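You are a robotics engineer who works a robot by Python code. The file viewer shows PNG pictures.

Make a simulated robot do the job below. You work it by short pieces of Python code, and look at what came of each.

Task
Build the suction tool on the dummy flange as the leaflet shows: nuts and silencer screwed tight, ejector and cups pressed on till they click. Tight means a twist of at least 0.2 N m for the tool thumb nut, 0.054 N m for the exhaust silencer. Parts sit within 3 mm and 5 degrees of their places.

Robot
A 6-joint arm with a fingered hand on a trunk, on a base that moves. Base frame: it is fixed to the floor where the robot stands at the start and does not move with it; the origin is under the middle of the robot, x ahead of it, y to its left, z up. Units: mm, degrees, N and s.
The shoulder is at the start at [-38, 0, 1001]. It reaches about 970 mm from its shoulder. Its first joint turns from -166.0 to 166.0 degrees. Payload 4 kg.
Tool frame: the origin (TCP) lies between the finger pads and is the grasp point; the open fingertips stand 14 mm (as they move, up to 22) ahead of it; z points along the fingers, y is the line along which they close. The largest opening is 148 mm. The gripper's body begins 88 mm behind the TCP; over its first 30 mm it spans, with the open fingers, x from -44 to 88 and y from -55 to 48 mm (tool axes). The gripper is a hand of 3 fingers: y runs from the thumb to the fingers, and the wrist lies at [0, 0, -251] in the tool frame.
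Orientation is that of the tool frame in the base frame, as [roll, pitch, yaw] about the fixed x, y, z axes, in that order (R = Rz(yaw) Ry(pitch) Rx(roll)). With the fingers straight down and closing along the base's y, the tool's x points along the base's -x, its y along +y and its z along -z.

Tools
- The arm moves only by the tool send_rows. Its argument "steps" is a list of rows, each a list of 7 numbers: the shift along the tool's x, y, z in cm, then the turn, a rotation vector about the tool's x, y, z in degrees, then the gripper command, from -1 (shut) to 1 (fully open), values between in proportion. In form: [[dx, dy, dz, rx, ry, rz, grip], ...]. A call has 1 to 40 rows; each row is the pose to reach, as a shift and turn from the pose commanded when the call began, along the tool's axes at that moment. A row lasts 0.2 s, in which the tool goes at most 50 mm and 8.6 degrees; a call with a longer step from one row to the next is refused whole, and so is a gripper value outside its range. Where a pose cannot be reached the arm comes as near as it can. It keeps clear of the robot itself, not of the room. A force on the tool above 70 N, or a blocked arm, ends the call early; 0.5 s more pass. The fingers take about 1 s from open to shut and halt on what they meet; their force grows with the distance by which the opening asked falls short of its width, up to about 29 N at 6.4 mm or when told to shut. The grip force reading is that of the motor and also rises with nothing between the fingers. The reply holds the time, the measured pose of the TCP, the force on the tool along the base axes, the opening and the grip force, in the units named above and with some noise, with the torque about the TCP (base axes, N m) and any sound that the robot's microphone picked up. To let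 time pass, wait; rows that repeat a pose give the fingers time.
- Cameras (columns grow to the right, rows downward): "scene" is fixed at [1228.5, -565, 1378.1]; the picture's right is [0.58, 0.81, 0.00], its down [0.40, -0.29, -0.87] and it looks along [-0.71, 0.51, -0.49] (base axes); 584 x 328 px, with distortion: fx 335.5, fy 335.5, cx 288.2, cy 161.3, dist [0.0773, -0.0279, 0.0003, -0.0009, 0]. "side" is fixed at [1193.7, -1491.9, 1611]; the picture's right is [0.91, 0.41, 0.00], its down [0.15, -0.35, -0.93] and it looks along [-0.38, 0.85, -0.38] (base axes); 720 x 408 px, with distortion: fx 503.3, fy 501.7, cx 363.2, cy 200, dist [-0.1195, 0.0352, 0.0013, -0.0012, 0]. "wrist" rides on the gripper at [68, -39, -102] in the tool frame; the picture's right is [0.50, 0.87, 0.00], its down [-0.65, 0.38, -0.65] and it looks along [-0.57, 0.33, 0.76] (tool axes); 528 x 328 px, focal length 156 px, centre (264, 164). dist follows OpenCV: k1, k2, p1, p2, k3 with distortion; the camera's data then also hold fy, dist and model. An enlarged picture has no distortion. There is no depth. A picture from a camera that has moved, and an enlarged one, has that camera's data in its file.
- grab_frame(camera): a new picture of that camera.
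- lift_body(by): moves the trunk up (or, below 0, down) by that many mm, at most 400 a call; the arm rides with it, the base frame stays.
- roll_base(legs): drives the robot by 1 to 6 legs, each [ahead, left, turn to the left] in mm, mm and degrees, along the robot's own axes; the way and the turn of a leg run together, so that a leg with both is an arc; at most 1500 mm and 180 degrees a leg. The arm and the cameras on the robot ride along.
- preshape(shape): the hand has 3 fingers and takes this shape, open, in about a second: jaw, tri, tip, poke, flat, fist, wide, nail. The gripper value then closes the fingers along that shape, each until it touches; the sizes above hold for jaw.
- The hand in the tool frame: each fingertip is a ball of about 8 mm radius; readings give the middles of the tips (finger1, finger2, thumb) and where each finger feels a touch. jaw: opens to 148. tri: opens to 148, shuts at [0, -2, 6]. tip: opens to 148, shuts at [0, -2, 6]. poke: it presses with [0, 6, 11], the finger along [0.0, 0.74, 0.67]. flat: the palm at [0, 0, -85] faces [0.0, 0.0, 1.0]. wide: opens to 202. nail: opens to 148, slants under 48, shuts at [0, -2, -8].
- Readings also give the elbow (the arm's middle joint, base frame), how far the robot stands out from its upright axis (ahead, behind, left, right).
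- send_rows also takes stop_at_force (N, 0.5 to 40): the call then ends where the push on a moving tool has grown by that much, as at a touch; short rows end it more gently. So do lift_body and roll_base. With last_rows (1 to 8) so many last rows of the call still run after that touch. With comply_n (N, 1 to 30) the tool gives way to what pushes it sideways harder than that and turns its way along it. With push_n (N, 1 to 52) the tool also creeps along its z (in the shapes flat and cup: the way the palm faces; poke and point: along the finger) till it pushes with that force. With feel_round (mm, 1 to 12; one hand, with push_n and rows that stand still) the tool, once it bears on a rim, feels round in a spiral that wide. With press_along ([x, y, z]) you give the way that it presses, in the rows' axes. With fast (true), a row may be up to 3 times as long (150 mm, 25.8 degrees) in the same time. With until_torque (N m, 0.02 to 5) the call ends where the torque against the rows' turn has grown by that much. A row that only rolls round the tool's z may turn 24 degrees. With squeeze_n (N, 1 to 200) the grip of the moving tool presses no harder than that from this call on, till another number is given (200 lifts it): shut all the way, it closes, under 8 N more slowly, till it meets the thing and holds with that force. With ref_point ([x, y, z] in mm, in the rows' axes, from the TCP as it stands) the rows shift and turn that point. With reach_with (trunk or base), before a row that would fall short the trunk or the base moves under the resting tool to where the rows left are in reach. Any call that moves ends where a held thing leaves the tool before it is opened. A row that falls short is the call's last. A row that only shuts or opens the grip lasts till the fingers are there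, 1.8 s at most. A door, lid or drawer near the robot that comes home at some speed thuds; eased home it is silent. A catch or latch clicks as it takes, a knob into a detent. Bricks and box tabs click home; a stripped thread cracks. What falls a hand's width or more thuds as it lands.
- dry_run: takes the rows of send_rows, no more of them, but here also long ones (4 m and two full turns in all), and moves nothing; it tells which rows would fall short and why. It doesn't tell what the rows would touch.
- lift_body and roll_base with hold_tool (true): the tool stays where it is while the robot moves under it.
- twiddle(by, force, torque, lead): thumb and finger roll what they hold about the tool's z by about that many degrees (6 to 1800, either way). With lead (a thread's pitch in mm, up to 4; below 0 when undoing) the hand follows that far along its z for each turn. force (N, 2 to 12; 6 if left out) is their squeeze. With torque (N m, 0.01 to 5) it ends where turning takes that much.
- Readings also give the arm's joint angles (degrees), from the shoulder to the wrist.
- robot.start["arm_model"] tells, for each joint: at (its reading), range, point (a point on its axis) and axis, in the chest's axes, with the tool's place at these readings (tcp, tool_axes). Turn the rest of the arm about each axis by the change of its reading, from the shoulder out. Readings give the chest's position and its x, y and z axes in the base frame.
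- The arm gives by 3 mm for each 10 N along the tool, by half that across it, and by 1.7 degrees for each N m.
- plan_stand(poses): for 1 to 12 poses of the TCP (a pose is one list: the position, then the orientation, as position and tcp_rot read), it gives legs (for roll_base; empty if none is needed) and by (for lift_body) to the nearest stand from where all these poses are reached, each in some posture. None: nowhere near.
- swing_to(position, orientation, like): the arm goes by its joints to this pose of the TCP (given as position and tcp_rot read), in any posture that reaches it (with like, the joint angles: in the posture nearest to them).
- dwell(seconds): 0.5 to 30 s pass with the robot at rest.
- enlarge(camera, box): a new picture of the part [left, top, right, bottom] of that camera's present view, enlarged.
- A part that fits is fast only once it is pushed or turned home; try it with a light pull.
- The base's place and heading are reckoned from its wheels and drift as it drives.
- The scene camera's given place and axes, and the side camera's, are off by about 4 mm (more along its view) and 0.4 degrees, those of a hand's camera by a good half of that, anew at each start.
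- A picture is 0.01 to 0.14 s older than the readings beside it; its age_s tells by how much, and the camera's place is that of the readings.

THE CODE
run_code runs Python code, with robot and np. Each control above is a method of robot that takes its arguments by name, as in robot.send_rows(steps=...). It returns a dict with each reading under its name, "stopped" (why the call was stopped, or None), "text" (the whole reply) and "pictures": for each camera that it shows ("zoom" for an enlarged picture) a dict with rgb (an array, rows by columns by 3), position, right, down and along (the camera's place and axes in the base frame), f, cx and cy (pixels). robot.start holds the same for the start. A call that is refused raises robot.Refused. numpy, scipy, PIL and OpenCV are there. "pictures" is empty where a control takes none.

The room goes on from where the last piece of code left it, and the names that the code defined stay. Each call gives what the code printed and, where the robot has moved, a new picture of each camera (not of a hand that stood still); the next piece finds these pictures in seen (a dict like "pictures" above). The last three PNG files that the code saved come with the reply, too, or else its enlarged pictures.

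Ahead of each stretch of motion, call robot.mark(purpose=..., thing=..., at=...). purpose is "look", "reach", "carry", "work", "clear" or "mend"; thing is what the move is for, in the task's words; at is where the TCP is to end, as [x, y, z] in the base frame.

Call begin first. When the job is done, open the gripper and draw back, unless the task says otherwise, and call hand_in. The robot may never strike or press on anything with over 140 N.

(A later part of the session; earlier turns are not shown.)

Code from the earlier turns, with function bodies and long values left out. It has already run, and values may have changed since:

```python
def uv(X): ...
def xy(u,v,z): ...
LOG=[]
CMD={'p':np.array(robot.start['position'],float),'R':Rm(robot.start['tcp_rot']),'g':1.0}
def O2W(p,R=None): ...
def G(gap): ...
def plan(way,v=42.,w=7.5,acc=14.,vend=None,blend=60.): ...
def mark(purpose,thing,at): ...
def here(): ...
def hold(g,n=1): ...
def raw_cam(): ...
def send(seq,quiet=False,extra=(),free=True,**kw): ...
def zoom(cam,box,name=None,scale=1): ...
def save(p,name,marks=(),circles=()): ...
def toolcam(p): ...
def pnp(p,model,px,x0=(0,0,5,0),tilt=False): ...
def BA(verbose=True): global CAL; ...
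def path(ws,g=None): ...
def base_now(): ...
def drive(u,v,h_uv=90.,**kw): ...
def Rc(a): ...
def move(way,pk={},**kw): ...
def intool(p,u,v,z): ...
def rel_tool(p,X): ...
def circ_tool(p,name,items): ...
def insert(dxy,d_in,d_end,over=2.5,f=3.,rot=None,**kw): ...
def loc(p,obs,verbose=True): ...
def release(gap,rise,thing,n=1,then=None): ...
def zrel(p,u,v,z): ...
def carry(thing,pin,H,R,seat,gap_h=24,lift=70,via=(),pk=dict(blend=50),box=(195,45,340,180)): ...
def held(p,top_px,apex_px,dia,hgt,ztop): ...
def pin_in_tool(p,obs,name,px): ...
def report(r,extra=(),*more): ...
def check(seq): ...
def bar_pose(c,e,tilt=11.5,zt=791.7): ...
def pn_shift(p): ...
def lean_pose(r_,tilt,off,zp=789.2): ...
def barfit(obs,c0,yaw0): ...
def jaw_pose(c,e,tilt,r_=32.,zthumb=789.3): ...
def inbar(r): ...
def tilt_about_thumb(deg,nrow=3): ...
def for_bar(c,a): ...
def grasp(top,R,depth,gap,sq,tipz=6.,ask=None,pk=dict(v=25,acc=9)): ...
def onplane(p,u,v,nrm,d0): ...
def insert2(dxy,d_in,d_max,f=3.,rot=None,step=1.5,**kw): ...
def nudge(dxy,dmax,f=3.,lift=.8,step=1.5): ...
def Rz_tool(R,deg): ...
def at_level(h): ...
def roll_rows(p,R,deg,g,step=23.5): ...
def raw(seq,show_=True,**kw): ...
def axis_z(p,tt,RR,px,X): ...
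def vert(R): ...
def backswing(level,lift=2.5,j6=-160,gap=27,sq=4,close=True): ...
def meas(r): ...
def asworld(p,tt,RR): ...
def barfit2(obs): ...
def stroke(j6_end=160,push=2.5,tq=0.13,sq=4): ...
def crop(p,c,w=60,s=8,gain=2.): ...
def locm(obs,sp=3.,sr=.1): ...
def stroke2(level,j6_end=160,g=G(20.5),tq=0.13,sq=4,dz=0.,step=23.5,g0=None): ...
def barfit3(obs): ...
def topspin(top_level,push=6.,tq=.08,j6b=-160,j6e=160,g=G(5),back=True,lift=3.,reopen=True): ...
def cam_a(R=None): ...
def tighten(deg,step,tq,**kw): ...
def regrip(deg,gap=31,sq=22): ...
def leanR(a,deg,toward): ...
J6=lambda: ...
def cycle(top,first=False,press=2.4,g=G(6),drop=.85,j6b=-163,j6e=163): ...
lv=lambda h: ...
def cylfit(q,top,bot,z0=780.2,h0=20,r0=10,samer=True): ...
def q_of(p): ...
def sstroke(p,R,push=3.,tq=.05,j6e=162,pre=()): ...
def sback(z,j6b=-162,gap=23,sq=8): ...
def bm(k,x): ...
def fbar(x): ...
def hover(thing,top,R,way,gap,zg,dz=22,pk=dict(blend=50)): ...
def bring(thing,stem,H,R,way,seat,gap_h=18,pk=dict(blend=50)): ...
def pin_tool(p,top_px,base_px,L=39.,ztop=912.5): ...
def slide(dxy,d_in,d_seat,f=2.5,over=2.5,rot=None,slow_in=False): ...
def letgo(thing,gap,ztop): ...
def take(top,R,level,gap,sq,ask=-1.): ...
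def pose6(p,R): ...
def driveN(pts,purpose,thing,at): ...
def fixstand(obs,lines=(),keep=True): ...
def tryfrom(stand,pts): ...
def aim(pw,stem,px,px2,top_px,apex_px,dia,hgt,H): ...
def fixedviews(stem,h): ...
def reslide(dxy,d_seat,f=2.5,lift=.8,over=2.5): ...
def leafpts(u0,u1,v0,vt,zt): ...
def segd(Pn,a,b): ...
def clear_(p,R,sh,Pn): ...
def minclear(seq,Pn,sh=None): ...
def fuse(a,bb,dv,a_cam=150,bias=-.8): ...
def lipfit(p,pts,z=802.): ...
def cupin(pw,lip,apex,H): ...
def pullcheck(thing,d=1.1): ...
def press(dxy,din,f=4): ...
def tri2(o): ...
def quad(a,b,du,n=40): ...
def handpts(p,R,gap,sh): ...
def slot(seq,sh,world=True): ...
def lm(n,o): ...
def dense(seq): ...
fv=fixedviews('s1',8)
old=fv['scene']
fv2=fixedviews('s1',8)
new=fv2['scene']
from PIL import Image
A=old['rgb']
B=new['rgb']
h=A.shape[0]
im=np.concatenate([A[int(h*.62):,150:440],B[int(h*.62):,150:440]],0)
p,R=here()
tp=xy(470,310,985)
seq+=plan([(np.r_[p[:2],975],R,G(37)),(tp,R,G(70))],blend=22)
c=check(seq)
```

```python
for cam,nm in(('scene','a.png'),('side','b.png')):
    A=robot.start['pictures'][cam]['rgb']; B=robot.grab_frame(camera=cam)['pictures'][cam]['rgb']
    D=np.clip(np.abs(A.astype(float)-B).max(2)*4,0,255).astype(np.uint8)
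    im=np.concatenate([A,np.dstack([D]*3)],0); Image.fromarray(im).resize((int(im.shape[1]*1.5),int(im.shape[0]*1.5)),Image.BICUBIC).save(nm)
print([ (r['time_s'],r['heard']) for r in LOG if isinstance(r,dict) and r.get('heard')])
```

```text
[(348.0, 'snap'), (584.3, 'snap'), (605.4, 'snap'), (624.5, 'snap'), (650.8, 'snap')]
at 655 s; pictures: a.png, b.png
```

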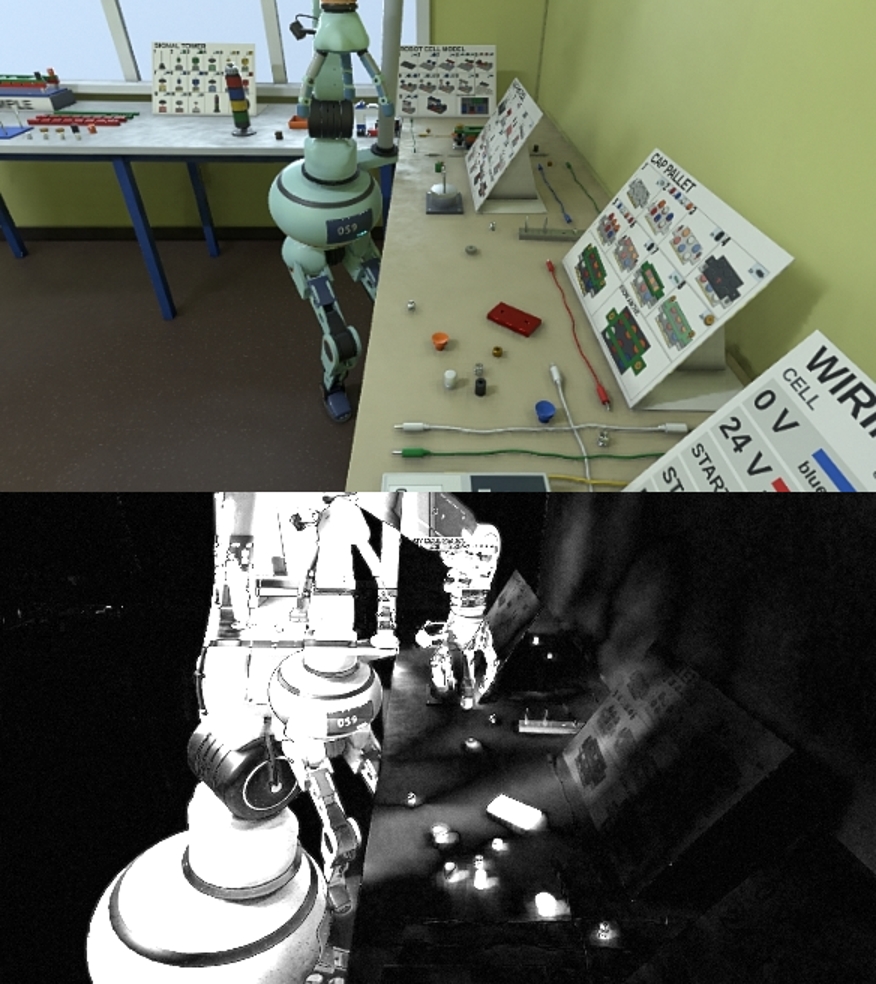

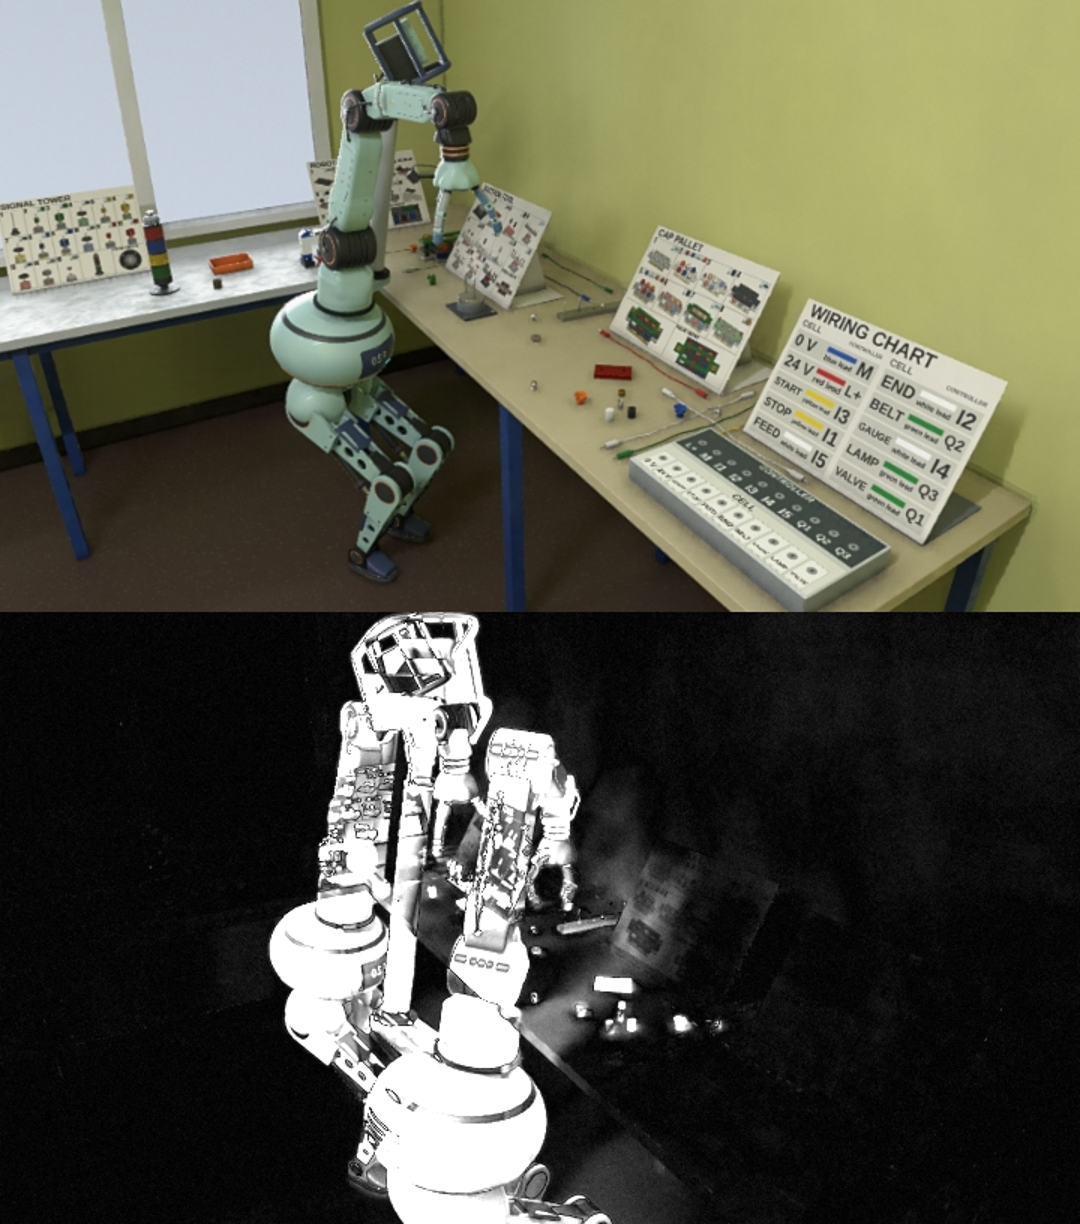

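Request:
hand_in()

```text
Handed in.
```

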